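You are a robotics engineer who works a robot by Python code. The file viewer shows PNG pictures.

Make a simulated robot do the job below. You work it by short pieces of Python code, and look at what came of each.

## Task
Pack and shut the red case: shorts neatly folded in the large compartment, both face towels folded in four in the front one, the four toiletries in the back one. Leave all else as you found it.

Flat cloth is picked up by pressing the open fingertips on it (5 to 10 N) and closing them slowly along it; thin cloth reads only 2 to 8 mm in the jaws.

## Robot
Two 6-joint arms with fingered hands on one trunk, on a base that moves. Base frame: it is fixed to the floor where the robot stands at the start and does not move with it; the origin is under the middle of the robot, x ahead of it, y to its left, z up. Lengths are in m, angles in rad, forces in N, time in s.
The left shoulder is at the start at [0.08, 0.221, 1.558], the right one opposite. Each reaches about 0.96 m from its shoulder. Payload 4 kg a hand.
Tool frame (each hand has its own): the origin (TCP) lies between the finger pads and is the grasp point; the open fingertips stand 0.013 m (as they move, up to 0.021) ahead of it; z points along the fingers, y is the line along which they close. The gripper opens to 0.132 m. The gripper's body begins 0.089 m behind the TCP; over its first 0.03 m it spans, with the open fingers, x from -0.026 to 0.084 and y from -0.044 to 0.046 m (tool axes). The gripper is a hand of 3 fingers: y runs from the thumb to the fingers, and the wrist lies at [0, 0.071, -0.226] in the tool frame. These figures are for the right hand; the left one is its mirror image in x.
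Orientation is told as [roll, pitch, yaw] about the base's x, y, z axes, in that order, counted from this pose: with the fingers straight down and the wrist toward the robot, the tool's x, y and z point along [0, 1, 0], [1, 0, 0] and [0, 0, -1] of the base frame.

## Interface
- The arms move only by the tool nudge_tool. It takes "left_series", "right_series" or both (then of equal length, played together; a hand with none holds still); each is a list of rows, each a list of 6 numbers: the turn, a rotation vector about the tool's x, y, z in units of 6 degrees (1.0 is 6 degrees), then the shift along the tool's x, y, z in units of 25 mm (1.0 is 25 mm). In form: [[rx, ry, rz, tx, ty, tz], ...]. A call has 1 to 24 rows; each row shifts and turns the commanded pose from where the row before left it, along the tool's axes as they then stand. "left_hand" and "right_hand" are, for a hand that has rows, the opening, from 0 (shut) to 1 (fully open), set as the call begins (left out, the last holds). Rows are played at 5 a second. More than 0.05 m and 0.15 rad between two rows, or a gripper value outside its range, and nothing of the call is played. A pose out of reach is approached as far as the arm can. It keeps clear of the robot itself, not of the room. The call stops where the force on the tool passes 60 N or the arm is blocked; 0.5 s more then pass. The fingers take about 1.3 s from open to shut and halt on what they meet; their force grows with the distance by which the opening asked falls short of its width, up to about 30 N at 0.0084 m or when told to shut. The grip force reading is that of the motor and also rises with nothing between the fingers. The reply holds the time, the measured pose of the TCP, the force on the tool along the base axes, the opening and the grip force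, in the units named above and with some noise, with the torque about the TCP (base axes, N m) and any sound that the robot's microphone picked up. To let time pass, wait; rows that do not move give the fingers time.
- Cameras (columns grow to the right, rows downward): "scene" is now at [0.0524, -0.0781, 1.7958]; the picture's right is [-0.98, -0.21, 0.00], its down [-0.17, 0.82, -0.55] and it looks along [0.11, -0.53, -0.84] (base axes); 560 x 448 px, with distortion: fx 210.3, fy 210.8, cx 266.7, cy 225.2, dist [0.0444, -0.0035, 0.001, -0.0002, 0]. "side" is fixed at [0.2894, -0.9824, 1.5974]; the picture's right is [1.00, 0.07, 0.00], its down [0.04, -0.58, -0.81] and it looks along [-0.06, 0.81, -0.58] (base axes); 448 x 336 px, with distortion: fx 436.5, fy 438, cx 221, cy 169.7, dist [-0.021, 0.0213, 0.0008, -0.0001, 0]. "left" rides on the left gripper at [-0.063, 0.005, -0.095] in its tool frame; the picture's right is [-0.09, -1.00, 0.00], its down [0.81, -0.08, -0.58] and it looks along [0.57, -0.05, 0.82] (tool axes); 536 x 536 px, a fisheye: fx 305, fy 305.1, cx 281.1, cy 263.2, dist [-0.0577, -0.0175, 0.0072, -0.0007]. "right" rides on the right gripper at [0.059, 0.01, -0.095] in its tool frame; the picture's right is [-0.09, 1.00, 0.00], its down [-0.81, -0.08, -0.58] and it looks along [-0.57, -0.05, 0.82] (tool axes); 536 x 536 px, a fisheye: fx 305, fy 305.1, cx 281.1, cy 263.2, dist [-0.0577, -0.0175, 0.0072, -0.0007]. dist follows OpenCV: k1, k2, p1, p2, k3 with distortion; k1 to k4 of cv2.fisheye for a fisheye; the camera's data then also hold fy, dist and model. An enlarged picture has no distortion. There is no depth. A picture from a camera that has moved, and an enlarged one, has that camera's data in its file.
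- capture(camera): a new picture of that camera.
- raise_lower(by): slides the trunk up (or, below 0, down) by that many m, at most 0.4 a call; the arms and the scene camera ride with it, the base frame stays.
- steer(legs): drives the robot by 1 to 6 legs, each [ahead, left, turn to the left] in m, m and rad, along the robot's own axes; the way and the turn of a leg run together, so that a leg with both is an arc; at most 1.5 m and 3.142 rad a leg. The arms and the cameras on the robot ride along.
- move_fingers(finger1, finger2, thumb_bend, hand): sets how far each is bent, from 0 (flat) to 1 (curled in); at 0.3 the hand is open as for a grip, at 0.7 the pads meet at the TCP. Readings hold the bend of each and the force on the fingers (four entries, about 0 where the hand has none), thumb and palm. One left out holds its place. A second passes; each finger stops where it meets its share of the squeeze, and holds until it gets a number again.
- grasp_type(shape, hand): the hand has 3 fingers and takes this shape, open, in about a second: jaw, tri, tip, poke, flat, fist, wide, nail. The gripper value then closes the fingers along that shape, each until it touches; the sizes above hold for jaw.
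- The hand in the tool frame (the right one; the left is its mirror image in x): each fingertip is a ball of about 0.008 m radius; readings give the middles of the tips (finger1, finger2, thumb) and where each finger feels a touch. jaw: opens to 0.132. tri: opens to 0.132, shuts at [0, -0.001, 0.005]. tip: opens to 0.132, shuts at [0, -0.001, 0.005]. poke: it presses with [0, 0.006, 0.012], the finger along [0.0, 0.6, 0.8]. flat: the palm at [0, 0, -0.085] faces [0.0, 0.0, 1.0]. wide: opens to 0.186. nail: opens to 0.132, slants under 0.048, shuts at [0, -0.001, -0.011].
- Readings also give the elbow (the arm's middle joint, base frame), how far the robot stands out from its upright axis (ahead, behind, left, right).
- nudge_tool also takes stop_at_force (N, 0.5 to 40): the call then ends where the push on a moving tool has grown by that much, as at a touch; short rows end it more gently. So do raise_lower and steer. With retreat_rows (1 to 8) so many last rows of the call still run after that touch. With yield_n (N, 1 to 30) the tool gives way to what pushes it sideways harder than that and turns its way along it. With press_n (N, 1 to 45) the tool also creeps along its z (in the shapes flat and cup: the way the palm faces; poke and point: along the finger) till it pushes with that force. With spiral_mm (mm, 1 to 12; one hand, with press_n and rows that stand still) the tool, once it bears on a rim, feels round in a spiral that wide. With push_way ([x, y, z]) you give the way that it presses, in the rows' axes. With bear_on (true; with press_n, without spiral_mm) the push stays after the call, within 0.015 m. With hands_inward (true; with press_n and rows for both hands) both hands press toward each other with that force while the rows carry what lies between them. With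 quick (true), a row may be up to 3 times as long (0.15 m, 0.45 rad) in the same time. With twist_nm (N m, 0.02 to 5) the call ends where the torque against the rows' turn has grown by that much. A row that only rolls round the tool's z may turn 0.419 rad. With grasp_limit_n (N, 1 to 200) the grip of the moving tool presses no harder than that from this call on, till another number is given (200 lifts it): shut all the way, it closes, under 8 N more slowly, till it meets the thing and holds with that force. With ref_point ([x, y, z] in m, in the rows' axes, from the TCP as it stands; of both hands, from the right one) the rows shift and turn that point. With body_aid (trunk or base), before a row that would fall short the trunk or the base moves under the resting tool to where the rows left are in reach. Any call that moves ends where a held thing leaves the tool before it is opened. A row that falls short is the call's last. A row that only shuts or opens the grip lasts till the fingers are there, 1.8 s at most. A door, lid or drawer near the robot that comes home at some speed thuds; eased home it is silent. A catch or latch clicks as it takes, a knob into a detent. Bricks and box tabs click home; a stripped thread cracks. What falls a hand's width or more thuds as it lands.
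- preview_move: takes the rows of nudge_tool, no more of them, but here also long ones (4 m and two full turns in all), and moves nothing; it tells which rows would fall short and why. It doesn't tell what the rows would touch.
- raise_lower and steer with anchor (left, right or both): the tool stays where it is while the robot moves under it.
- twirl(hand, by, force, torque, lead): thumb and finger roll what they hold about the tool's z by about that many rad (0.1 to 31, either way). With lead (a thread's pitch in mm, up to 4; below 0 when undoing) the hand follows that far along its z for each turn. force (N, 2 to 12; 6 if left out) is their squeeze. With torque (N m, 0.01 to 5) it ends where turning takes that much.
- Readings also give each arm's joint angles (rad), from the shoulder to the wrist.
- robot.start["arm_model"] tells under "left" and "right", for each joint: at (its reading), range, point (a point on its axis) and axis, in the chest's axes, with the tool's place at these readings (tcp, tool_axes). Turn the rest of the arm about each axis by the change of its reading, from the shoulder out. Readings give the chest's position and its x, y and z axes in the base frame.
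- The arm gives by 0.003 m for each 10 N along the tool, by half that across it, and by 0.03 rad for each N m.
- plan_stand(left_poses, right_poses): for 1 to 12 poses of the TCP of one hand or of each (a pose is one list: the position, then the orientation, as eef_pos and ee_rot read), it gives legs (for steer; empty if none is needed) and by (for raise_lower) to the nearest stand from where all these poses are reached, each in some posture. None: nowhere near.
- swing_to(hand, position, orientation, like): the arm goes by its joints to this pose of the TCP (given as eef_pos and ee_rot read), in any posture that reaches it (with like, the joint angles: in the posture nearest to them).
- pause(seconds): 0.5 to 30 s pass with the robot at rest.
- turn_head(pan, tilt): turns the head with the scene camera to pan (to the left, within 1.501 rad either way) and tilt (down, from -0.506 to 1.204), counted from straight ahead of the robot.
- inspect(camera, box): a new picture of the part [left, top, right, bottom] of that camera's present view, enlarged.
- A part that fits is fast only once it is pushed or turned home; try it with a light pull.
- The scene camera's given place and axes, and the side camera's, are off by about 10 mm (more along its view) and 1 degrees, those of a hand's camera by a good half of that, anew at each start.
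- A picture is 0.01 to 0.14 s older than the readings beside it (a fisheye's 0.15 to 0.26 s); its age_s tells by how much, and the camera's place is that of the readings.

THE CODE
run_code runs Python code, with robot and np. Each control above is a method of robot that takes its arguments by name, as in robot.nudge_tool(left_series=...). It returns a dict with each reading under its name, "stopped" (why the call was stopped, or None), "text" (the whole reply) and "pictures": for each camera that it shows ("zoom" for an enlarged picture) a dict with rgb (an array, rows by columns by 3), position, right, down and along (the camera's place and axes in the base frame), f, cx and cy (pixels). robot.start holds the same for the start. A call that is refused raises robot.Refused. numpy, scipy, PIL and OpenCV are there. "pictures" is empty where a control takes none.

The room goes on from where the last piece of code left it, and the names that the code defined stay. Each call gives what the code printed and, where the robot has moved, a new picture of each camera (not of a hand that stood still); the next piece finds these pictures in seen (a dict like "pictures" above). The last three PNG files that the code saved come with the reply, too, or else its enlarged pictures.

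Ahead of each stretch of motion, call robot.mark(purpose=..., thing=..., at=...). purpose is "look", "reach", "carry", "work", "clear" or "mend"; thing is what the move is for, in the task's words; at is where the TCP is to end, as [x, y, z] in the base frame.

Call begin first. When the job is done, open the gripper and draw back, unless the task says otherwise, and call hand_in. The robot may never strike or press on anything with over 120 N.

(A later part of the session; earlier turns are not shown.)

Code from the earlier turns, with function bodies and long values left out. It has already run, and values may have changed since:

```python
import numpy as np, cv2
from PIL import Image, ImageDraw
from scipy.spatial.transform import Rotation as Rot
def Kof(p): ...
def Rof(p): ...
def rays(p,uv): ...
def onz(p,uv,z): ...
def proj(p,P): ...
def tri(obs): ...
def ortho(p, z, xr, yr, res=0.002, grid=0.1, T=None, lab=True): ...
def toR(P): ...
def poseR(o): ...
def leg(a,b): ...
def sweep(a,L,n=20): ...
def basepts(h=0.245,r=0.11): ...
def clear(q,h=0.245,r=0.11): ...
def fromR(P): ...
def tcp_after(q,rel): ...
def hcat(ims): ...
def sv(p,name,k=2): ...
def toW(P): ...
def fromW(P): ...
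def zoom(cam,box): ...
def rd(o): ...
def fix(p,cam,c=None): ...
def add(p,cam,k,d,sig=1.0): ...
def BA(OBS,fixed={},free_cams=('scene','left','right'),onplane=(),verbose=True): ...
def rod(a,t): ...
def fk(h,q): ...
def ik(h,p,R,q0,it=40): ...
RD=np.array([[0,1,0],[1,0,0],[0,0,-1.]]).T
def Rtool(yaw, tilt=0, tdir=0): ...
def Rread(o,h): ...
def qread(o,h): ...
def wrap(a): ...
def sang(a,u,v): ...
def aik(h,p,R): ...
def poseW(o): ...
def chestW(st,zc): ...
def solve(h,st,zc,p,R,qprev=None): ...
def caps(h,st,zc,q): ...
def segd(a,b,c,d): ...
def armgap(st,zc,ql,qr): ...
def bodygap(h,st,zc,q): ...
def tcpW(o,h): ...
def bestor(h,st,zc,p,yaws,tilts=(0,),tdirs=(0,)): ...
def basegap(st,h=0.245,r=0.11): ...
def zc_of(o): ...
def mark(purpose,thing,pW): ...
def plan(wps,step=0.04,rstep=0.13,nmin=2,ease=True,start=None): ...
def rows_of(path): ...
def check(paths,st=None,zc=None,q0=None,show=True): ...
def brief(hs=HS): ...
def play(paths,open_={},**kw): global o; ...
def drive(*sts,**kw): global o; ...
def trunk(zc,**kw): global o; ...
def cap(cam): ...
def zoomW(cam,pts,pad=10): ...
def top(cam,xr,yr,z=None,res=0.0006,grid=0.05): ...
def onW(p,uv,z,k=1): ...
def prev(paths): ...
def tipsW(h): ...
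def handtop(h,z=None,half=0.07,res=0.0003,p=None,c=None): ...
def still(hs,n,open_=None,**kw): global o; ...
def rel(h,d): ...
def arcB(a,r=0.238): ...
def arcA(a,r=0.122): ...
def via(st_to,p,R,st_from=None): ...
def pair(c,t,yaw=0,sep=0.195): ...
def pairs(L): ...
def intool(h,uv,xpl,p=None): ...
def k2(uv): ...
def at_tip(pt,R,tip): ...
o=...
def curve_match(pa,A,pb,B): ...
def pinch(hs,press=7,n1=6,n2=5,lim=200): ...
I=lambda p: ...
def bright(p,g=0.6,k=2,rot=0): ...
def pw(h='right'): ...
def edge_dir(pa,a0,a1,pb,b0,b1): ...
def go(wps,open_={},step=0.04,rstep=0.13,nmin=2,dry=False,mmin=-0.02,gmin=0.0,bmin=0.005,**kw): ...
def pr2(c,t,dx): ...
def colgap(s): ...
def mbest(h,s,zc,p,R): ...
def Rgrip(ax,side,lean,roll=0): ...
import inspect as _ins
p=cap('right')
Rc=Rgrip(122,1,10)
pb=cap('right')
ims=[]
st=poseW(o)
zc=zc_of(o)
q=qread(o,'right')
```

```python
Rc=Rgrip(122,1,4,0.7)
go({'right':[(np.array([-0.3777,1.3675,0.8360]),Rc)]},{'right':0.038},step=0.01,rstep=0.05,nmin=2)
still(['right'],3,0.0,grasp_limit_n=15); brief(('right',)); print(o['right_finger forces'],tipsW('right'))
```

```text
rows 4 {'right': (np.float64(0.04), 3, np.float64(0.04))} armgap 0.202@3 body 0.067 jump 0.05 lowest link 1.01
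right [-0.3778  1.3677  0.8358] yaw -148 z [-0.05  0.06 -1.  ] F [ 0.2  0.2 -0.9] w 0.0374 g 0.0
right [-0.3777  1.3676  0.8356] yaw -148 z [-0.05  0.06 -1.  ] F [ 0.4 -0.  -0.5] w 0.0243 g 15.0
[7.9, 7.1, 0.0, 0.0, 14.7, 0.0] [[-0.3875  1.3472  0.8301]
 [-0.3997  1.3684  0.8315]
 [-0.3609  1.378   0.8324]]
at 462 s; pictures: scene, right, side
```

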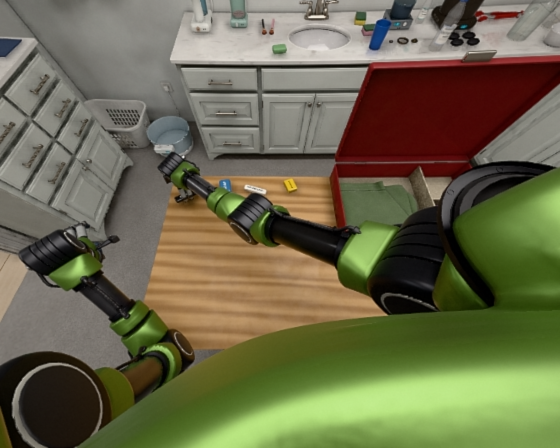

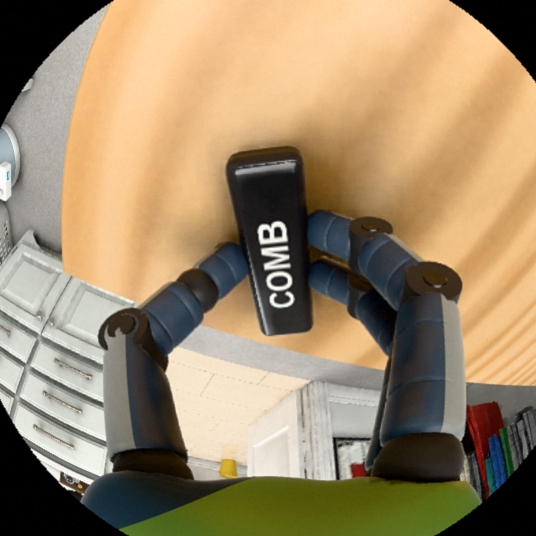

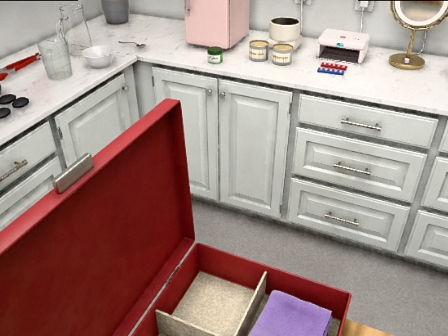

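```python
pb=cap('right')
print({k:(v if k!='rgb' else v.shape) for k,v in pb.items()})
def fish_ray(p,u,v):
    K=np.array([[p['f'],0,p['cx']],[0,p.get('fy',p['f']),p['cy']],[0,0,1.]])
    xy=cv2.fisheye.undistortPoints(np.array([[[u,v]]],float),K,np.array(p['dist'],float))[0,0]
    d=xy[0]*np.array(p['right'])+xy[1]*np.array(p['down'])+np.array(p['along']); return np.array(p['position']),d/np.linalg.norm(d)
def toolframe():
    P=np.array(o['right_eef_pos']); R=Rot.from_euler('xyz',o['right_ee_rot']).as_matrix()@RD
    return P,R
P,R=toolframe()
c,_=fish_ray(pb,200,200); print('cam in tool',R.T@(c-P))
def onplane(u,v,x):
    c,d=fish_ray(pb,u,v); c=R.T@(c-P); d=R.T@d; return np.round(c+d*(x-c[0])/d[0],4)
for n,u,v,x in [('th tip',232,257,0),('th k2',197,288,0.005),('th k1',120,335,0.008),('th k1 out',88,345,0.0),('th base',150,462,0.008),('f1 tip',322,228,0.012),('f1 k2',372,228,0.02),('f1 k1',433,280,0.02),('f1 k1 out',462,285,0.012),('f1 base',425,445,0.02)]:
    print(n,onplane(u,v,x))
sv(pb,'r.png',2)
```

```text
{'position': array([-0.1348, -1.3362,  0.9285]), 'right': array([0.9952, 0.0962, 0.0167]), 'down': array([ 0.0641, -0.7729,  0.6313]), 'along': array([ 0.0736, -0.6272, -0.7754]), 'f': 305.0, 'cx': 281.1, 'cy': 263.2, 'fy': 305.1, 'dist': array([-0.0577, -0.0175,  0.0072, -0.0007]), 'model': 'fisheye', 'age_s': 0.228, 'rgb': (536, 536, 3)}
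cam in tool [ 0.07    0.008  -0.0982]
th tip [ 0.     -0.0202  0.0098]
th k2 [ 0.005  -0.0289 -0.0163]
th k1 [ 0.008  -0.0503 -0.0422]
th k1 out [ 0.     -0.0717 -0.041 ]
th base [ 0.008  -0.0277 -0.0828]
f1 tip [0.012  0.0184 0.0067]
f1 k2 [ 0.02    0.034  -0.0102]
f1 k1 [ 0.02    0.0443 -0.0403]
f1 k1 out [ 0.012   0.0596 -0.0352]
f1 base [ 0.02    0.0277 -0.0841]
at 462 s; pictures: r.png
```

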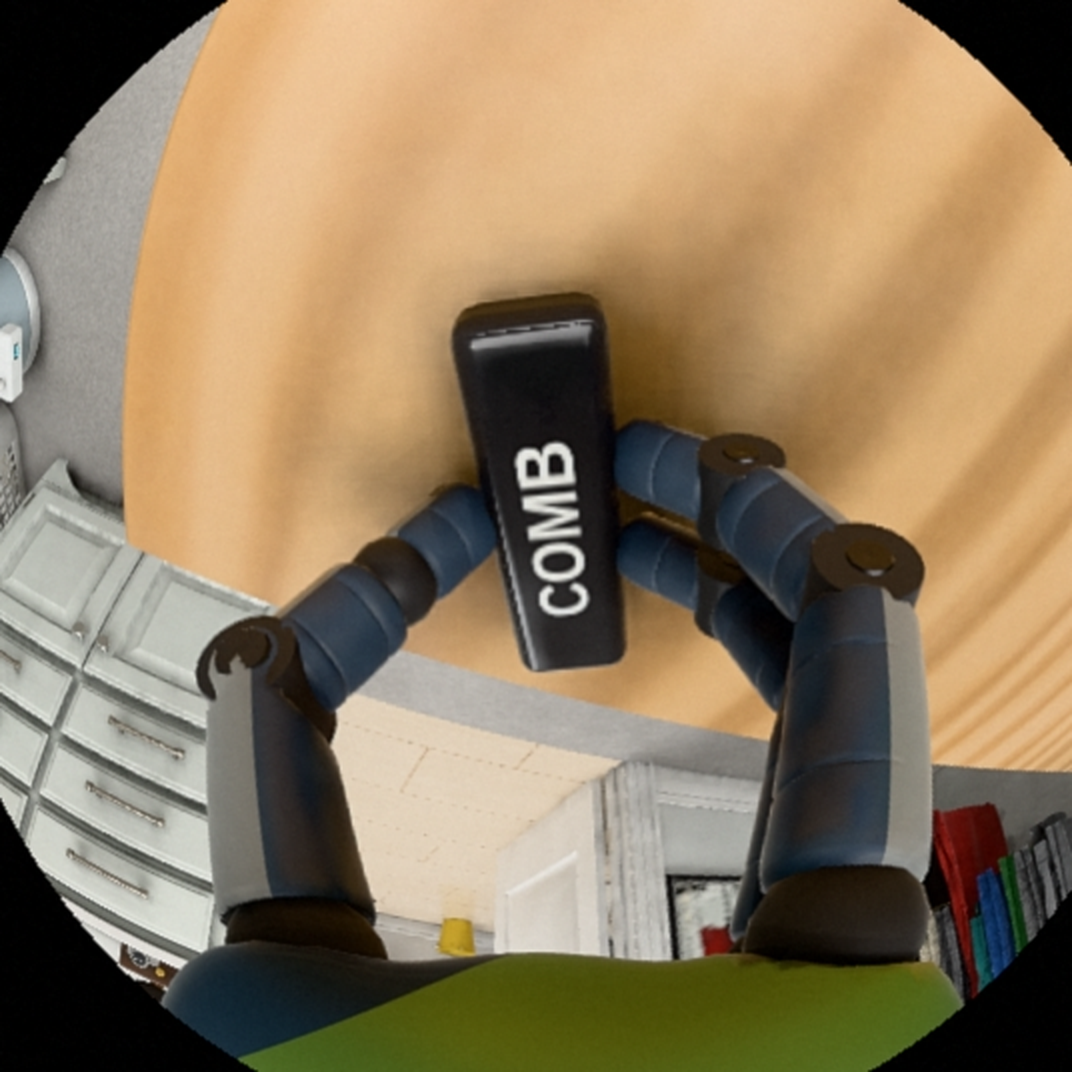

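```python
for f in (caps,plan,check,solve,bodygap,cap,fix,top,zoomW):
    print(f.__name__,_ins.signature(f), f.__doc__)
st=poseW(o); zc=zc_of(o)
try:
    C=caps('right',st,zc,qread(o,'right')); print(C)
except Exception as e: print(e)
raw=robot.capture(camera='right')['pictures']['right']; print(R.T@(raw['position']-P))
```

```text
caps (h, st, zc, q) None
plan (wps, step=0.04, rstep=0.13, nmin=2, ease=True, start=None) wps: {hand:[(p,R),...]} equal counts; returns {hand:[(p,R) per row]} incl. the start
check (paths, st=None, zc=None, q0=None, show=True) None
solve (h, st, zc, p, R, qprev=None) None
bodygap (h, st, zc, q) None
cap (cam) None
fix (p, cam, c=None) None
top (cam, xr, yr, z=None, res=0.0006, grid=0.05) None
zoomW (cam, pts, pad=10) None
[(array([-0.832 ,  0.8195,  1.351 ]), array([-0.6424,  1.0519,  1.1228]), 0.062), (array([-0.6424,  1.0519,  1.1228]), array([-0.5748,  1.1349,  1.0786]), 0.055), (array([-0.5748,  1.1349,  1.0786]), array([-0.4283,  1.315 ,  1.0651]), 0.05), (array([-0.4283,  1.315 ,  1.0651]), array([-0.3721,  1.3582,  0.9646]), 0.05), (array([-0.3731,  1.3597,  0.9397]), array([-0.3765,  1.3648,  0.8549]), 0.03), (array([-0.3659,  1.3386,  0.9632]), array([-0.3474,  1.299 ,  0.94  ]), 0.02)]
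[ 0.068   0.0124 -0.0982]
at 462 s; pictures: none, as the robot has not moved
```

```python
s0=robot.start
P0=np.array(s0['right_eef_pos']); R0=Rot.from_euler('xyz',s0['right_ee_rot']).as_matrix()@RD
print('start',R0.T@(s0['pictures']['right']['position']-P0), R0.T@s0['pictures']['right']['along'])
print('now',R.T@(raw['position']-P),R.T@raw['along'],P,o['right_ee_rot'])
# hand spheres in the tool frame
def handballs(w):
    k=0.043+0.34*w
    B=[]
    for sx,sg in ((0.0125,1),(-0.0125,1),(0,-1)):
        pts=[np.array([sx,sg*(w/2+0.008),0.005]),np.array([sx,sg*(k-0.002),-0.036]),np.array([sx,sg*0.03,-0.088])]
        for a,b,ra,rb in ((pts[0],pts[1],0.008,0.0125),(pts[1],pts[2],0.0125,0.012)):
            for t in np.linspace(0,1,6): B.append((a+(b-a)*t,ra+(rb-ra)*t))
    for x in (-0.016,0.02,0.05,0.074):
        for y in (-0.035,0,0.035):
            for z in (-0.099,-0.125): B.append((np.array([x,y,z]),0.011))
    return B
BOX={'wallR':([-0.61,0.214,0.82],[-0.273,0.219,0.905]),'wallB':([-0.278,0.214,0.82],[-0.273,0.74,0.905]),'wallL':([-0.61,0.735,0.82],[-0.273,0.74,0.905]),'wallF':([-0.61,0.214,0.82],[-0.605,0.74,0.905]),
     'divY':([-0.605,0.392,0.82],[-0.278,0.398,0.89]),'divX':([-0.438,0.219,0.82],[-0.432,0.392,0.89]),'floor':([-0.61,0.214,0.80],[-0.273,0.74,0.826]),'lid':([-0.285,0.214,0.905],[-0.22,0.74,1.26]),'table':([-0.943,0.205,0.78],[-0.27,1.437,0.822])}
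def bdist(c,b):
    lo,hi=np.array(b[0]),np.array(b[1]); d=np.maximum(np.maximum(lo-c,c-hi),0); n=np.linalg.norm(d)
    return n if n>0 else -np.min(np.minimum(c-lo,hi-c))
def clear(p,R,w,q=None,h='right',st=None,zc=None,boxes=None,skip=()):
    boxes=BOX if boxes is None else boxes
    B=[(p+R@(c*[1 if h=='right' else -1,1,1]),r) for c,r in handballs(w)]
    if q is not None:
        for a,b,r in caps(h,poseW(o) if st is None else st,zc_of(o) if zc is None else zc,q)[:4]:
            B+=[(a+(b-a)*t,r) for t in np.linspace(0,1,7)]
    return {k:round(min(bdist(c,b)-r for c,r in B),4) for k,b in boxes.items() if k not in skip}
def pathclear(wps,w,h='right',step=0.04,rstep=0.13,boxes=None,skip=(),verbose=False):
    paths=plan({h:wps},step,rstep); check(paths); st=poseW(o); zc=zc_of(o); q=qread(o,h); worst={}
    for i,(p_,R_) in enumerate(paths[h]):
        q,m=solve(h,st,zc,p_,R_,q); c=clear(p_,R_,w,q,h,boxes=boxes,skip=skip)
        if verbose: print(i,np.round(p_,3),round(m,2),np.round(q,2),min(c.items(),key=lambda t:t[1]))
        for k,v in c.items():
            if k not in worst or v<worst[k][0]: worst[k]=(float(v),i)
    return worst
A=np.array
WP=[(A([-0.38,1.36,0.89]),Rgrip(120,1,5)),(A([-0.385,1.2,0.95]),Rgrip(95,1,10)),(A([-0.39,0.95,0.975]),Rgrip(55,1,18,-5)),(A([-0.40,0.7,0.985]),Rgrip(20,1,18,-15)),(A([-0.39,0.45,0.98]),Rgrip(0,1,12,-25)),(A([-0.365,0.285,0.945]),Rgrip(0,1,6,-30))]
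print(pathclear(WP,0.024,verbose=True,step=0.048))
for roll,y in ((-24,0.268),(-30,0.262),(-35,0.258)):
    print(roll,y,clear(A([-0.358,y,0.850]),Rgrip(0,1,5,roll),0.034), solve('right',st,zc,A([-0.358,y,0.850]),Rgrip(0,1,5,roll)))
```

```text
start [ 0.0587  0.0096 -0.0942] [-0.574  -0.0545  0.817 ]
now [ 0.068   0.0124 -0.0982] [-0.5717 -0.0517  0.8188] [-0.1269 -1.4131  0.8356] [-0.073, -0.009, 0.195]
rows 30 {'right': (np.float64(0.1), 0, np.float64(0.45))} armgap 0.205@0 body 0.045 jump 0.20 lowest link 0.91
0 [-0.378  1.368  0.836] 0.04 [-0.54  0.84  0.65 -0.21 -0.82 -2.69] ('table', np.float64(-0.0001))
1 [-0.379  1.367  0.857] 0.1 [-0.54  0.81  0.76 -0.2  -0.9  -2.7 ] ('table', np.float64(0.0208))
2 [-0.38   1.36   0.889] 0.19 [-0.53  0.77  0.93 -0.19 -1.02 -2.71] ('table', np.float64(0.0526))
3 [-0.381  1.341  0.91 ] 0.31 [-0.52  0.71  1.1  -0.23 -1.13 -2.63] ('table', np.float64(0.0733))
4 [-0.383  1.303  0.926] 0.42 [-0.49  0.62  1.3  -0.25 -1.25 -2.58] ('table', np.float64(0.0897))
5 [-0.384  1.256  0.939] 0.45 [-0.44  0.53  1.49 -0.26 -1.35 -2.55] ('table', np.float64(0.1022))
6 [-0.385  1.211  0.948] 0.49 [-0.39  0.45  1.64 -0.27 -1.43 -2.51] ('table', np.float64(0.1111))
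7 [-0.386  1.172  0.954] 0.53 [-0.34  0.39  1.76 -0.31 -1.48 -2.47] ('table', np.float64(0.1168))
8 [-0.386  1.134  0.959] 0.49 [-0.3   0.33  1.87 -0.35 -1.52 -2.42] ('table', np.float64(0.1214))
9 [-0.387  1.096  0.964] 0.47 [-0.25  0.27  1.96 -0.38 -1.54 -2.38] ('table', np.float64(0.116))
10 [-0.388  1.057  0.967] 0.45 [-0.2   0.21  2.04 -0.41 -1.56 -2.34] ('table', np.float64(0.1091))
11 [-0.388  1.018  0.971] 0.43 [-0.14  0.17  2.11 -0.43 -1.57 -2.31] ('table', np.float64(0.1037))
12 [-0.389  0.979  0.973] 0.39 [-0.07  0.12  2.17 -0.45 -1.58 -2.27] ('table', np.float64(0.0996))
13 [-0.39   0.94   0.976] 0.34 [ 0.    0.08  2.22 -0.48 -1.58 -2.25] ('table', np.float64(0.0967))
14 [-0.392  0.9    0.978] 0.31 [ 0.06  0.05  2.26 -0.52 -1.59 -2.24] ('table', np.float64(0.0948))
15 [-0.394  0.86   0.98 ] 0.28 [ 0.13  0.03  2.28 -0.56 -1.58 -2.23] ('table', np.float64(0.0936))
16 [-0.396  0.819  0.982] 0.26 [ 0.21  0.01  2.3  -0.6  -1.57 -2.22] ('lid', np.float64(0.0896))
17 [-0.398  0.778  0.984] 0.26 [ 0.28  0.    2.31 -0.63 -1.55 -2.21] ('wallL', np.float64(0.073))
18 [-0.4    0.737  0.985] 0.27 [ 0.36  0.    2.3  -0.66 -1.53 -2.2 ] ('wallL', np.float64(0.0592))
19 [-0.4    0.697  0.985] 0.29 [ 0.44  0.01  2.27 -0.69 -1.51 -2.18] ('wallL', np.float64(0.0632))
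20 [-0.4    0.656  0.985] 0.33 [ 0.52  0.04  2.24 -0.7  -1.48 -2.2 ] ('wallL', np.float64(0.0838))
21 [-0.399  0.615  0.984] 0.38 [ 0.6   0.07  2.19 -0.72 -1.45 -2.22] ('wallL', np.float64(0.0771))
22 [-0.397  0.575  0.984] 0.44 [ 0.67  0.11  2.12 -0.74 -1.42 -2.23] ('wallL', np.float64(0.0697))
23 [-0.395  0.534  0.983] 0.52 [ 0.73  0.16  2.05 -0.76 -1.38 -2.22] ('wallL', np.float64(0.0655))
24 [-0.393  0.494  0.982] 0.6 [ 0.79  0.21  1.96 -0.79 -1.34 -2.21] ('wallF', np.float64(0.063))
25 [-0.39   0.454  0.98 ] 0.7 [ 0.84  0.27  1.86 -0.83 -1.31 -2.18] ('wallF', np.float64(0.0627))
26 [-0.387  0.414  0.977] 0.76 [ 0.9   0.32  1.76 -0.84 -1.24 -2.18] ('wallF', np.float64(0.0645))
27 [-0.381  0.375  0.969] 0.83 [ 0.95  0.38  1.64 -0.85 -1.17 -2.17] ('divY', np.float64(0.0561))
28 [-0.375  0.336  0.96 ] 0.68 [ 0.99  0.45  1.5  -0.88 -1.1  -2.14] ('lid', np.float64(0.0567))
29 [-0.368  0.302  0.95 ] 0.53 [ 1.02  0.52  1.35 -0.92 -1.03 -2.1 ] ('lid', np.float64(0.0478))
30 [-0.365  0.285  0.945] 0.45 [ 1.03  0.56  1.27 -0.94 -0.99 -2.07] ('lid', np.float64(0.043))
{'wallR': (0.057, 30), 'wallB': (0.0708, 30), 'wallL': (0.0592, 18), 'wallF': (0.0627, 25), 'divY': (0.0561, 27), 'divX': (0.0598, 30), 'floor': (0.0956, 30), 'lid': (0.043, 30), 'table': (-0.0001, 0)}
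-24 0.268 {'wallR': np.float64(0.0031), 'wallB': np.float64(0.0582), 'wallL': np.float64(0.3755), 'wallF': np.float64(0.1543), 'divY': np.float64(0.0485), 'divX': np.float64(0.0191), 'floor': np.float64(0.0003), 'lid': np.float64(0.0547), 'table': np.float64(0.0043)} (array([ 1.0679,  0.6676,  0.8534, -1.0042, -0.8494, -1.8457]), np.float64(0.1439255529686606))
-30 0.262 {'wallR': np.float64(0.0031), 'wallB': np.float64(0.0582), 'wallL': np.float64(0.3705), 'wallF': np.float64(0.1538), 'divY': np.float64(0.0466), 'divX': np.float64(0.0114), 'floor': np.float64(-0.0018), 'lid': np.float64(0.0547), 'table': np.float64(0.0022)} (array([ 1.0533,  0.6478,  0.8373, -1.1746, -0.8185, -1.7088]), np.float64(0.13491957735587978))
-35 0.258 {'wallR': np.float64(0.0046), 'wallB': np.float64(0.0582), 'wallL': np.float64(0.3662), 'wallF': np.float64(0.1528), 'divY': np.float64(0.0415), 'divX': np.float64(0.0046), 'floor': np.float64(-0.0033), 'lid': np.float64(0.0547), 'table': np.float64(0.0007)} (array([ 1.0414,  0.6364,  0.8105, -1.3303, -0.8066, -1.5776]), np.float64(0.12034180810475414))
at 462 s; pictures: none, as the robot has not moved
```

```python
for h in ('right','left'):
    r=robot.capture(camera=h)
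    print(h,[k for k in r.keys() if 'eef' in k or k=='t'], r.get(h+'_eef_pos'), o[h+'_eef_pos'])
    Pq=np.array(o[h+'_eef_pos']); Rq=Rot.from_euler('xyz',o[h+'_ee_rot']).as_matrix()@RD
    print(Rq.T@(r['pictures'][h]['position']-Pq), r['pictures'][h]['position']-Pq)
    P0=np.array(s0[h+'_eef_pos']); R0=Rot.from_euler('xyz',s0[h+'_ee_rot']).as_matrix()@RD
    print('start',R0.T@(s0['pictures'][h]['position']-P0))
print(r['text'][:600])
print(seen['right']['position'], o['pictures']['right']['position'] if 'right' in o['pictures'] else None)
```

```text
right [] None [-0.1269, -1.4131, 0.8356]
[ 0.068   0.0124 -0.0982] [-0.0032  0.0758  0.0931]
start [ 0.0587  0.0096 -0.0942]
left [] None [0.037, -1.6946, 0.9706]
[-0.0646  0.0054 -0.0941] [0.0559 0.0882 0.0465]
start [-0.0623  0.0041 -0.0939]
taken
[-0.1301 -1.3373  0.9287] None
at 462 s; pictures: none, as the robot has not moved
```

```python
mark('carry','comb',[-0.356,0.264,0.851])
WP=[(A([-0.38,1.36,0.89]),Rgrip(120,1,5)),(A([-0.385,1.2,0.95]),Rgrip(95,1,10)),(A([-0.39,0.95,0.975]),Rgrip(55,1,18,-5)),(A([-0.40,0.7,0.985]),Rgrip(20,1,18,-15)),(A([-0.39,0.45,0.98]),Rgrip(0,1,12,-24)),(A([-0.36,0.29,0.935]),Rgrip(0,1,6,-28))]
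go({'right':WP},{},step=0.048)
pb=cap('right'); im=handtop('right',z=0.826,half=0.12,res=0.0004,p=pb,c=A([-0.355,0.305,0.83])); im2=handtop('right',z=0.905,half=0.12,res=0.0004,p=pb,c=A([-0.355,0.305,0.83]))
hcat([im,im2]).save('a.png')
```

```text
rows 30 {'right': (np.float64(0.1), 0, np.float64(0.42))} armgap 0.205@0 body 0.045 jump 0.20 lowest link 0.91
right [-0.3595  0.29    0.9326] yaw 90 z [ 0.1  -0.46 -0.88] F [-1.3 -1.4  0.4] w 0.0243 g 15.6
at 470 s; pictures: scene, right, side, a.png
```

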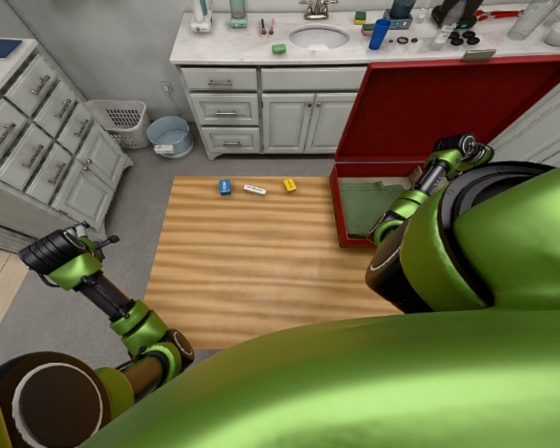

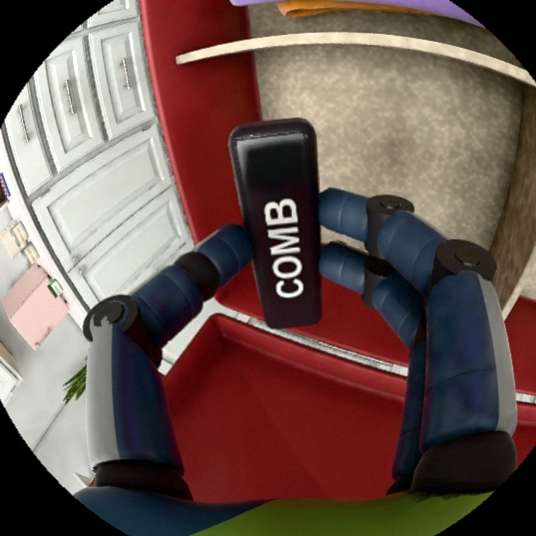

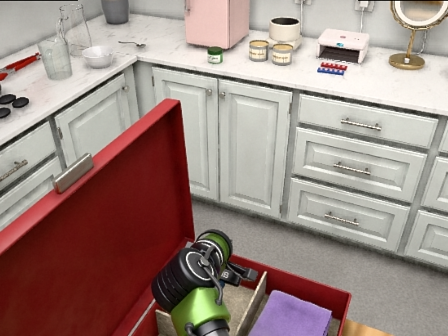

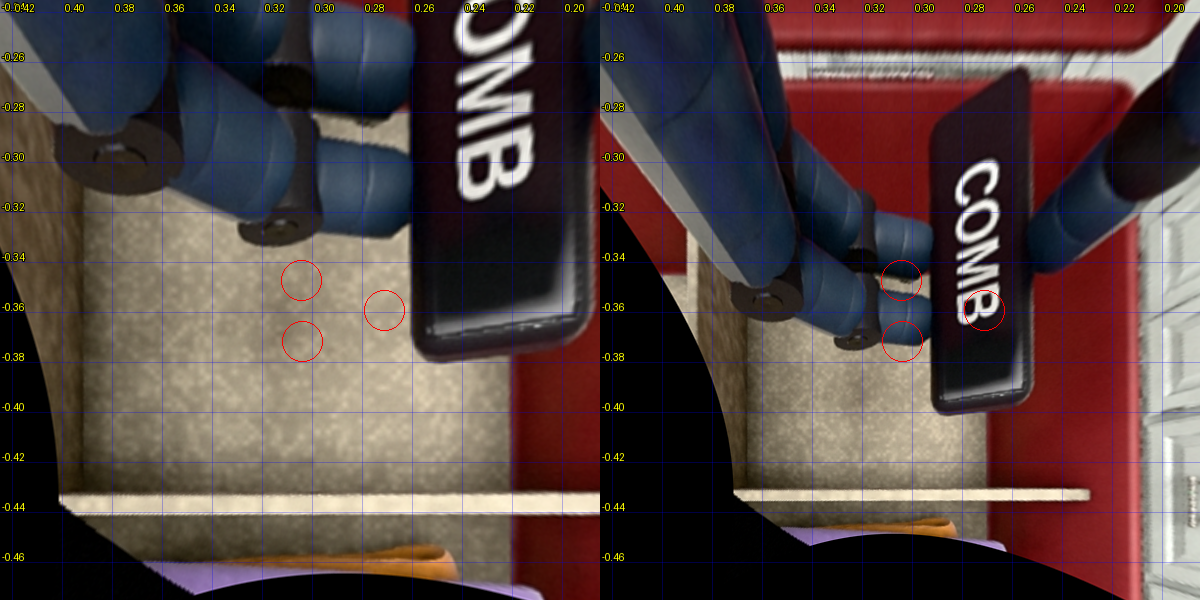

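```python
Rp=Rgrip(0,1,5,-28)
print(clear(A([-0.353,0.265,0.852]),Rp,0.034))
go({'right':[(A([-0.354,0.270,0.895]),Rp),(A([-0.353,0.266,0.865]),Rp)]},{},step=0.02)
go({'right':[(A([-0.353,0.265,0.843]),Rp)]},{},step=0.004,stop_at_force=3)
print(tipsW('right'),o['right_finger forces'])
```

```text
{'wallR': np.float64(0.0043), 'wallB': np.float64(0.0532), 'wallL': np.float64(0.3713), 'wallF': np.float64(0.1591), 'divY': np.float64(0.0483), 'divX': np.float64(0.016), 'floor': np.float64(0.0009), 'lid': np.float64(0.0497), 'table': np.float64(0.0049)}
rows 6 {'right': (np.float64(0.16), 5, np.float64(0.16))} armgap 0.318@0 body 0.141 jump 0.08 lowest link 0.98
right [-0.3531  0.2659  0.8651] yaw 90 z [ 0.08 -0.47 -0.88] F [-1.  -1.8  0.6] w 0.0243 g 14.9
rows 7 {'right': (np.float64(0.11), 6, np.float64(0.11))} armgap 0.318@0 body 0.152 jump 0.04 lowest link 0.96
STOPPED: stopped in row 7 (right hand): the force on the tool changed by as much as was asked; the commanded pose now lies on the row's line, as far along as the tool got
right [-0.3526  0.2649  0.8462] yaw 90 z [ 0.09 -0.47 -0.88] F [ 0.2  0.3 -0.1] w 0.0242 g 15.1
[[-0.3639  0.2776  0.8332]
 [-0.3401  0.2789  0.8341]
 [-0.3515  0.2442  0.8527]] [8.2, 7.0, 0.1, 0.0, 14.3, 0.0]
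at 474 s; pictures: scene, right, side
```

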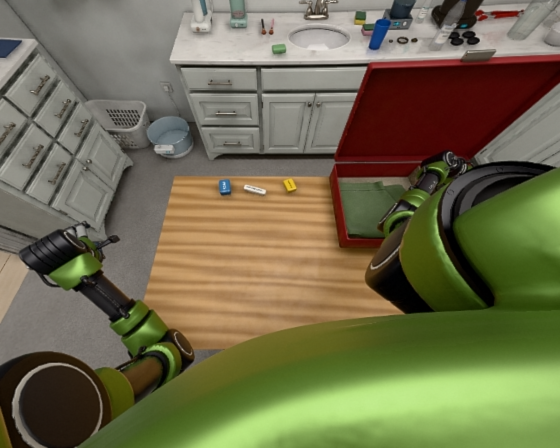

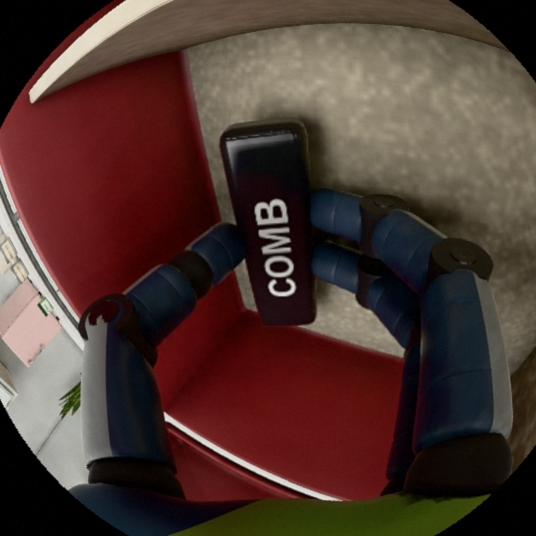

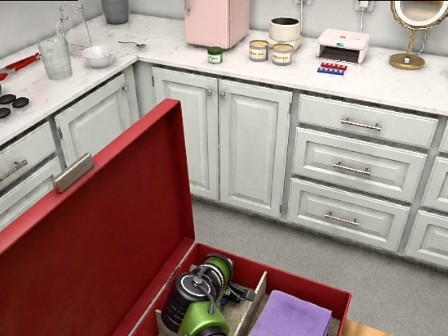

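```python
mark('clear','comb',[-0.37,0.31,0.95])
pt,_=tcpW(o,'right')
go({'right':[(pt+A([0,0.001,0.003]),Rp)]},{'right':0.036},step=0.002,nmin=3)
pb=cap('right'); sv(pb,'r.png',1.5); print(o['right_finger forces'])
```

```text
rows 3 {'right': (np.float64(0.12), 0, np.float64(0.12))} armgap 0.318@2 body 0.153 jump 0.02 lowest link 0.96
right [-0.3533  0.2666  0.849 ] yaw 90 z [ 0.09 -0.47 -0.88] F [-0.1 -1.8  2.1] w 0.0347 g 0.0
[2.7, 0.0, 0.0, 0.1, 0.0, 0.1]
at 476 s; pictures: scene, right, side, r.png
```

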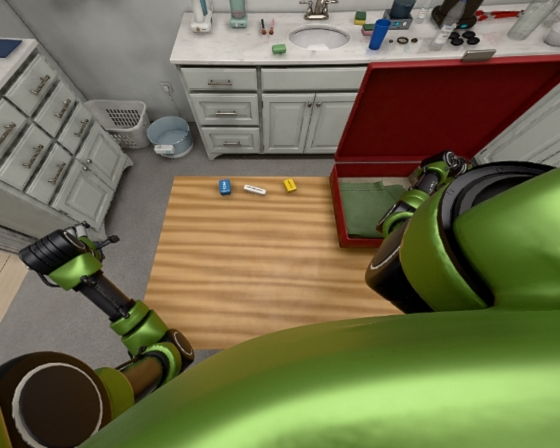

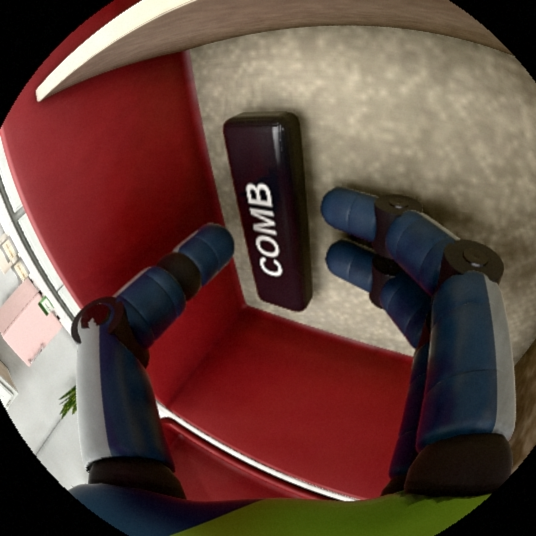

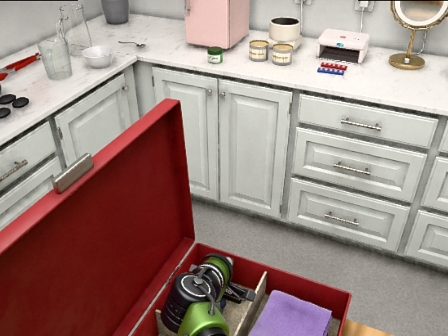

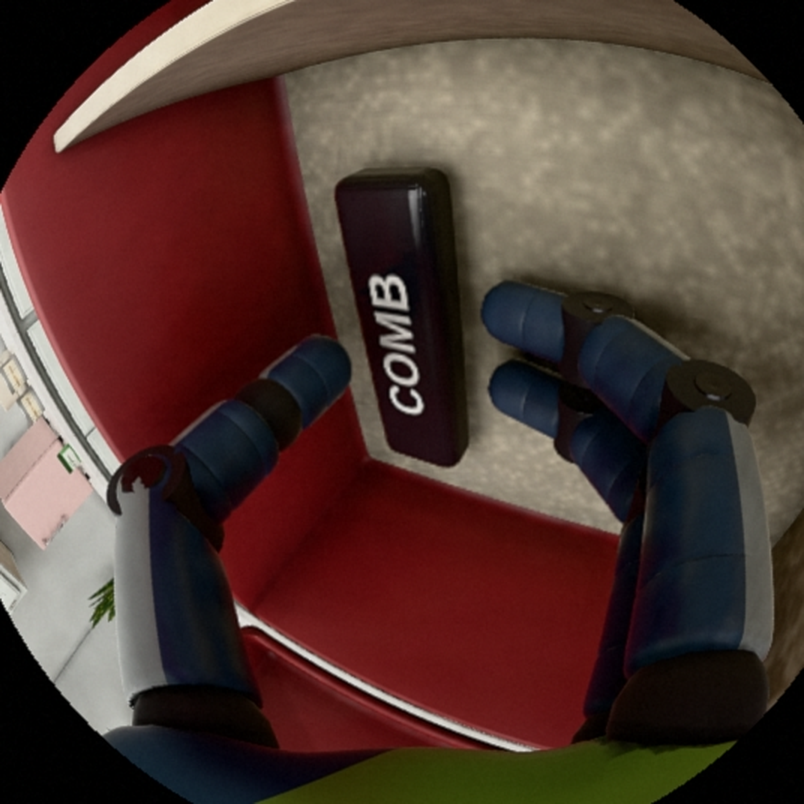

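```python
print(handtop('right',z=0.839,half=0.09,res=0.0003,p=pb,c=A([-0.355,0.29,0.83])).save('a.png'))
st=poseW(o); zc=zc_of(o)
for lean in (6,12,18):
    for roll,y in ((15,0.342),(20,0.348),(26,0.356)):
        R_=Rgrip(0,1,lean,roll); p_=A([-0.355,y,0.848]); q,m=solve('right',st,zc,p_,R_); c=clear(p_,R_,0.035,q)
        print(lean,roll,y,round(m,2),{k:float(v) for k,v in c.items() if v<0.03})
for lean in (6,12,18):
    for z in (0.838,0.92):
        q,m=solve('right',st,zc,A([-0.355,1.071,z]),Rgrip(72,1,lean)); print(lean,z,round(m,2),np.round(q,2),round(bodygap('right',st,zc,q),3))
WP=[(A([-0.355,0.275,0.895]),Rp),(A([-0.375,0.33,0.955]),Rgrip(0,1,8,-26)),(A([-0.395,0.5,0.98]),Rgrip(5,1,13,-22)),(A([-0.40,0.72,0.985]),Rgrip(25,1,18,-14)),(A([-0.375,0.93,0.965]),Rgrip(58,1,15,-4)),(A([-0.357,1.058,0.915]),Rgrip(72,1,10))]
print(pathclear(WP,0.045,step=0.048))
```

```text
None
6 15 0.342 0.04 {'divY': -0.0032, 'divX': 0.0256, 'floor': 0.0026, 'table': 0.0066}
6 20 0.348 -0.0 {'divY': -0.0032, 'divX': 0.0203, 'floor': 0.0006, 'table': 0.0046}
6 26 0.356 -0.06 {'divY': -0.0061, 'divX': 0.0132, 'floor': -0.0016, 'table': 0.0024}
12 15 0.342 0.11 {'divY': -0.0045, 'divX': 0.0184, 'floor': 0.0027, 'table': 0.0067}
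12 20 0.348 0.07 {'divY': -0.0038, 'divX': 0.0137, 'floor': 0.0007, 'table': 0.0047}
12 26 0.356 0.01 {'divY': -0.0073, 'divX': 0.0077, 'floor': -0.0016, 'table': 0.0024}
18 15 0.342 0.18 {'divY': -0.0057, 'divX': 0.014, 'floor': 0.0028, 'table': 0.0068}
18 20 0.348 0.13 {'divY': -0.0059, 'divX': 0.009, 'floor': 0.0008, 'table': 0.0048}
18 26 0.356 0.07 {'divY': -0.0083, 'divX': 0.0024, 'floor': -0.0015, 'table': 0.0025}
6 0.838 0.67 [-0.21  0.27  1.6  -0.47 -1.34 -2.24] 0.049
6 0.92 0.47 [-0.21  0.33  1.75 -0.46 -1.53 -2.34] 0.051
12 0.838 0.74 [-0.18  0.22  1.65 -0.4  -1.27 -2.22] 0.049
12 0.92 0.53 [-0.18  0.28  1.81 -0.38 -1.47 -2.31] 0.051
18 0.838 0.8 [-0.14  0.17  1.7  -0.33 -1.19 -2.21] 0.05
18 0.92 0.6 [-0.14  0.23  1.86 -0.31 -1.4  -2.28] 0.051
rows 22 {'right': (np.float64(0.18), 0, np.float64(0.52))} armgap 0.316@21 body 0.051 jump 0.24 lowest link 0.91
{'wallR': (0.0024, 0), 'wallB': (0.0515, 0), 'wallL': (0.0564, 13), 'wallF': (0.0639, 7), 'divY': (0.0382, 2), 'divX': (0.013, 0), 'floor': (-0.0047, 0), 'lid': (0.0289, 0), 'table': (-0.0007, 0)}
at 476 s; pictures: a.png
```

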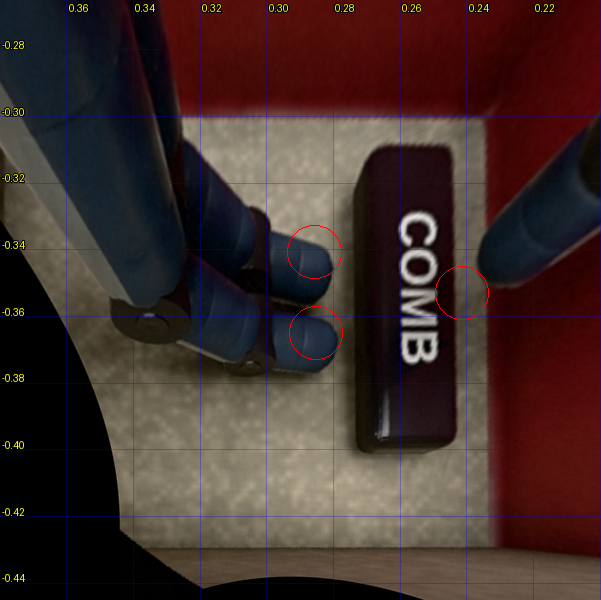

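```python
mark('reach','toothbrush',[-0.353,1.071,0.838])
go({'right':WP},{},step=0.048)
pb=cap('right'); im=handtop('right',z=0.842,half=0.08,res=0.00025,p=pb,c=A([-0.355,1.071,0.835])); im.save('a.png')
p_hov=pb
```

```text
rows 22 {'right': (np.float64(0.18), 0, np.float64(0.52))} armgap 0.316@21 body 0.051 jump 0.24 lowest link 0.91
right [-0.3562  1.0582  0.9125] yaw 162 z [ 0.06  0.16 -0.99] F [ 1.3  1.2 -0.8] w 0.035 g 0.0
at 481 s; pictures: scene, right, side, a.png
```

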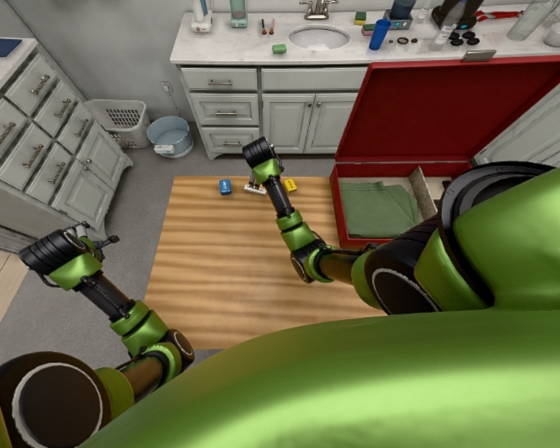

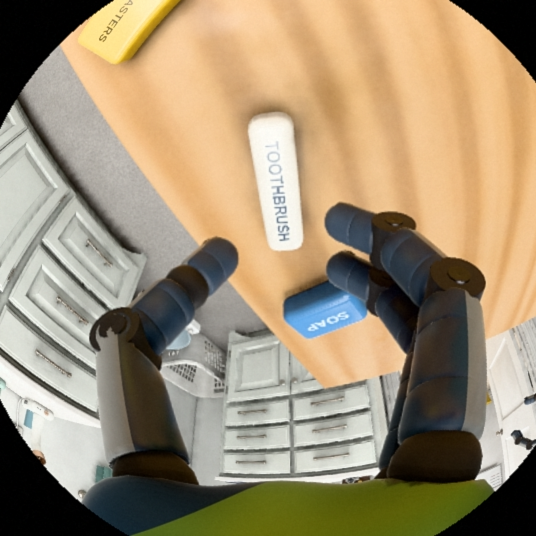

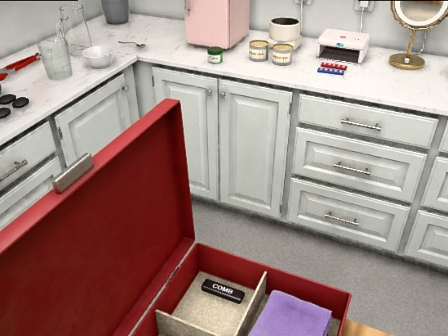

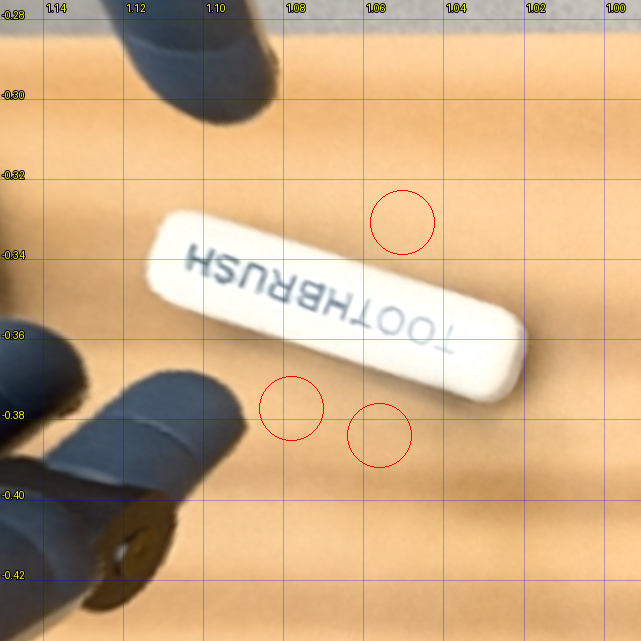

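```python
Rc=Rgrip(73,1,9)
go({'right':[(A([-0.352,1.066,0.865]),Rc),(A([-0.3517,1.067,0.8380]),Rc)]},{'right':0.046},step=0.018)
pb=cap('right'); im=handtop('right',z=0.842,half=0.08,res=0.00025,p=pb,c=A([-0.355,1.071,0.835])); im.save('a.png'); print(tipsW('right'),o['right_finger forces'])
if max(o['right_finger forces'])<1.5:
    still(['right'],3,0.0,grasp_limit_n=15); brief(('right',)); print(o['right_finger forces'],tipsW('right'))
```

```text
rows 6 {'right': (np.float64(0.55), 0, np.float64(0.72))} armgap 0.316@2 body 0.049 jump 0.04 lowest link 0.93
right [-0.3524  1.067   0.8384] yaw 163 z [ 0.04  0.16 -0.99] F [ 0.5  1.3 -1. ] w 0.0451 g 0.0
[[-0.3852  1.066   0.8304]
 [-0.3781  1.0882  0.8353]
 [-0.3219  1.059   0.8344]] [0.0, 0.0, 0.1, 0.0, 0.0, 0.0]
right [-0.3517  1.0667  0.8383] yaw 163 z [ 0.05  0.16 -0.99] F [ 1.3  1.9 -0.7] w 0.0218 g 14.5
[7.8, 7.2, 0.0, 0.0, 15.1, 0.0] [[-0.3727  1.0612  0.8314]
 [-0.3652  1.0843  0.8353]
 [-0.3331  1.0615  0.8352]]
at 484 s; pictures: scene, right, side, a.png
```

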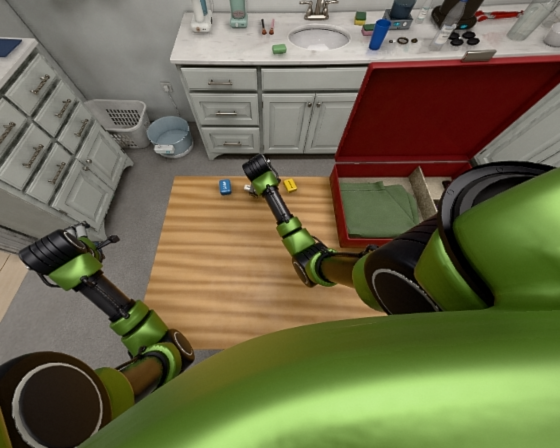

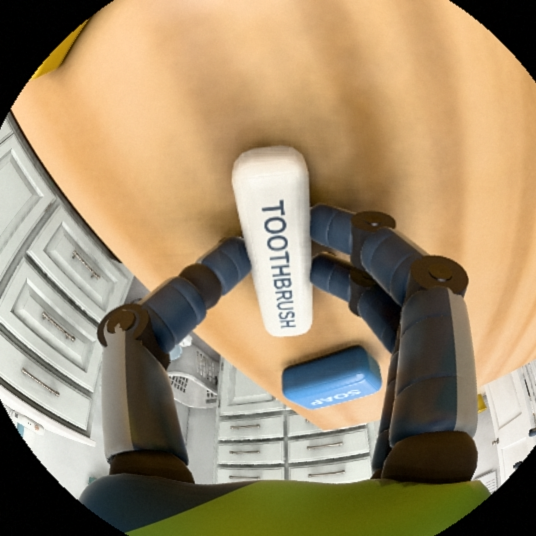

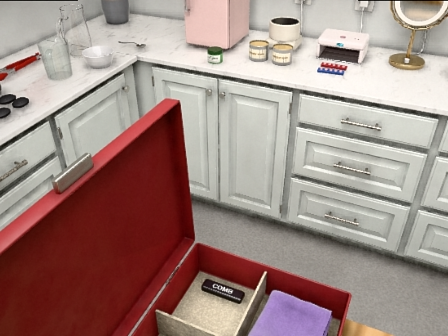

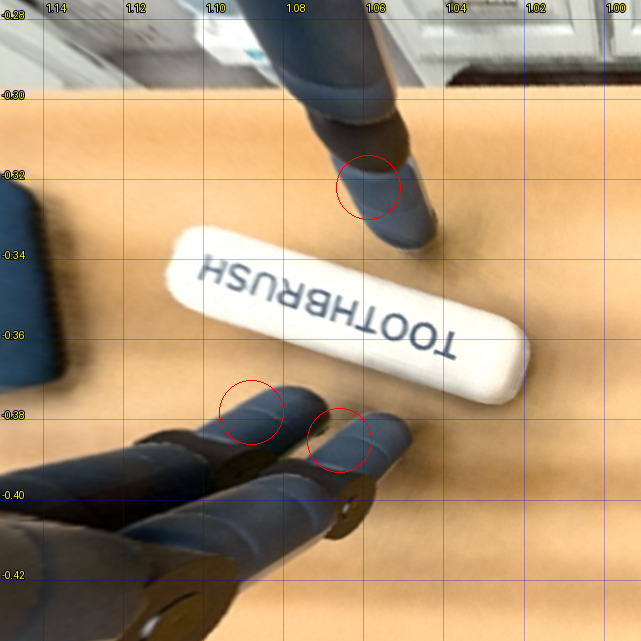

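```python
Rp=Rgrip(0,1,12,19)
WP=[(A([-0.354,1.058,0.885]),Rgrip(71,1,10)),(A([-0.375,0.93,0.955]),Rgrip(55,1,15,0)),(A([-0.395,0.72,0.98]),Rgrip(22,1,18,0)),(A([-0.385,0.5,0.975]),Rgrip(3,1,16,8)),(A([-0.362,0.35,0.94]),Rgrip(0,1,13,17)),(A([-0.355,0.335,0.895]),Rp)]
w=pathclear(WP,0.022,step=0.048); print(w)
st=poseW(o); zc=zc_of(o); p_=A([-0.353,0.340,0.846]); q,m=solve('right',st,zc,p_,Rp); print(m,clear(p_,Rp,0.032,q))
if min(v[0] for k,v in w.items() if k!='table')>0.012:
    mark('carry','toothbrush',[-0.353,0.340,0.847])
    go({'right':WP},{},step=0.048)
    pb=cap('right'); im=handtop('right',z=0.826,half=0.11,res=0.0004,p=pb,c=A([-0.355,0.315,0.83])); im2=handtop('right',z=0.89,half=0.11,res=0.0004,p=pb,c=A([-0.355,0.315,0.83]))
    hcat([im,im2]).save('a.png')
```

```text
rows 22 {'right': (np.float64(0.12), 21, np.float64(0.12))} armgap 0.316@0 body 0.050 jump 0.21 lowest link 0.92
{'wallR': (0.0467, 22), 'wallB': (0.0557, 22), 'wallL': (0.059, 11), 'wallF': (0.0739, 14), 'divY': (0.0274, 22), 'divX': (0.0566, 22), 'floor': (0.0502, 22), 'lid': (0.0459, 22), 'table': (0.0014, 0)}
0.043040832122022143 {'wallR': np.float64(0.048), 'wallB': np.float64(0.0537), 'wallL': np.float64(0.213), 'wallF': np.float64(0.1391), 'divY': np.float64(0.0016), 'divX': np.float64(0.012), 'floor': np.float64(-0.0004), 'lid': np.float64(0.0439), 'table': np.float64(0.0036)}
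rows 22 {'right': (np.float64(0.12), 21, np.float64(0.12))} armgap 0.316@0 body 0.050 jump 0.21 lowest link 0.92
right [-0.3548  0.335   0.8963] yaw 90 z [ 0.21  0.32 -0.92] F [ 0.1  0.1 -0.8] w 0.0218 g 15.0
at 490 s; pictures: scene, right, side, a.png
```

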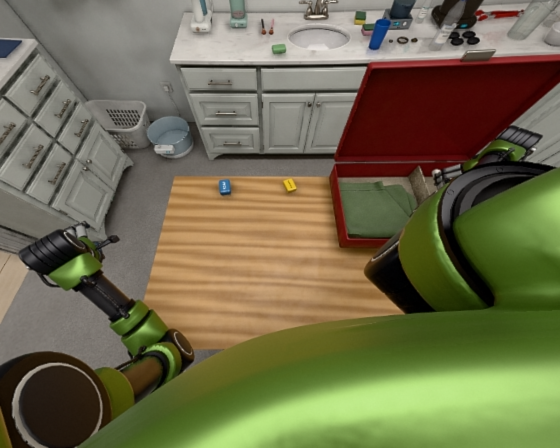

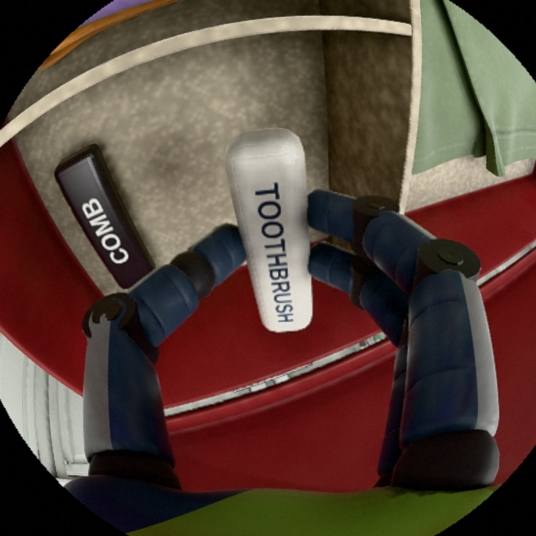

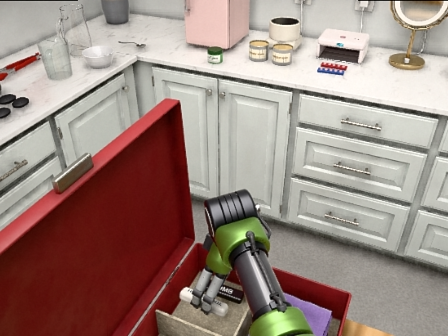

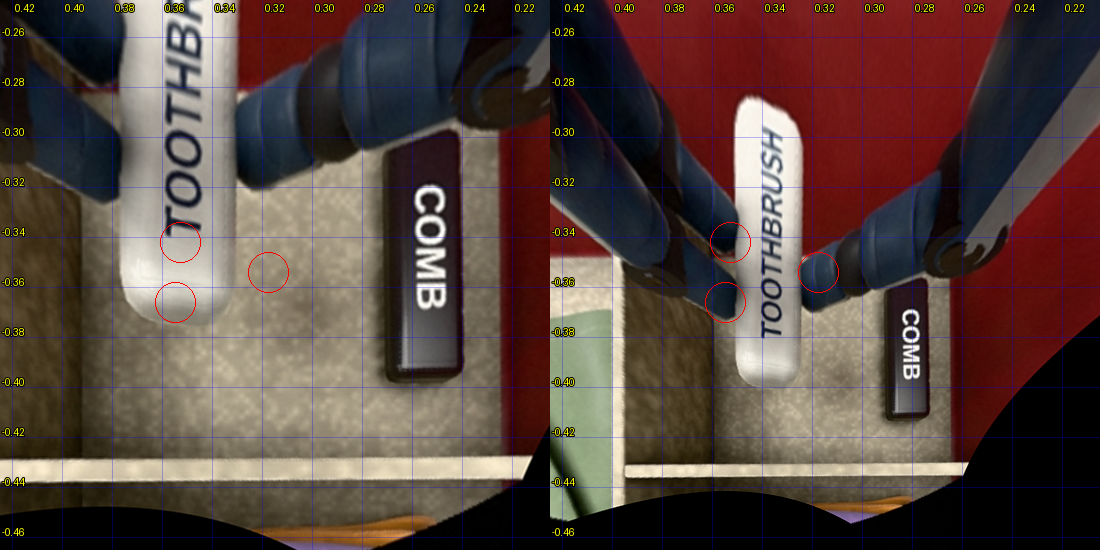

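```python
Rp=Rgrip(0,1,13,19)
go({'right':[(A([-0.353,0.340,0.860]),Rp)]},{},step=0.015)
go({'right':[(A([-0.353,0.340,0.840]),Rp)]},{},step=0.004,stop_at_force=3)
print(tipsW('right'),o['right_finger forces'])
```

```text
rows 4 {'right': (np.float64(0.08), 3, np.float64(0.08))} armgap 0.318@0 body 0.181 jump 0.04 lowest link 1.04
right [-0.3532  0.3401  0.8603] yaw 90 z [ 0.23  0.31 -0.92] F [-0.8 -0.3 -1. ] w 0.0218 g 14.7
rows 7 {'right': (np.float64(0.04), 6, np.float64(0.04))} armgap 0.318@6 body 0.181 jump 0.04 lowest link 1.02
STOPPED: stopped in row 7 (right hand): the force on the tool changed by as much as was asked; the commanded pose now lies on the row's line, as far along as the tool got
right [-0.352   0.3402  0.8459] yaw 90 z [ 0.22  0.31 -0.92] F [0.6 0.7 1.6] w 0.0219 g 15.2
[[-0.3629  0.3601  0.8446]
 [-0.339   0.358   0.8496]
 [-0.3506  0.3227  0.8354]] [9.2, 7.2, 0.0, 0.1, 15.7, 0.0]
at 493 s; pictures: scene, right, side
```

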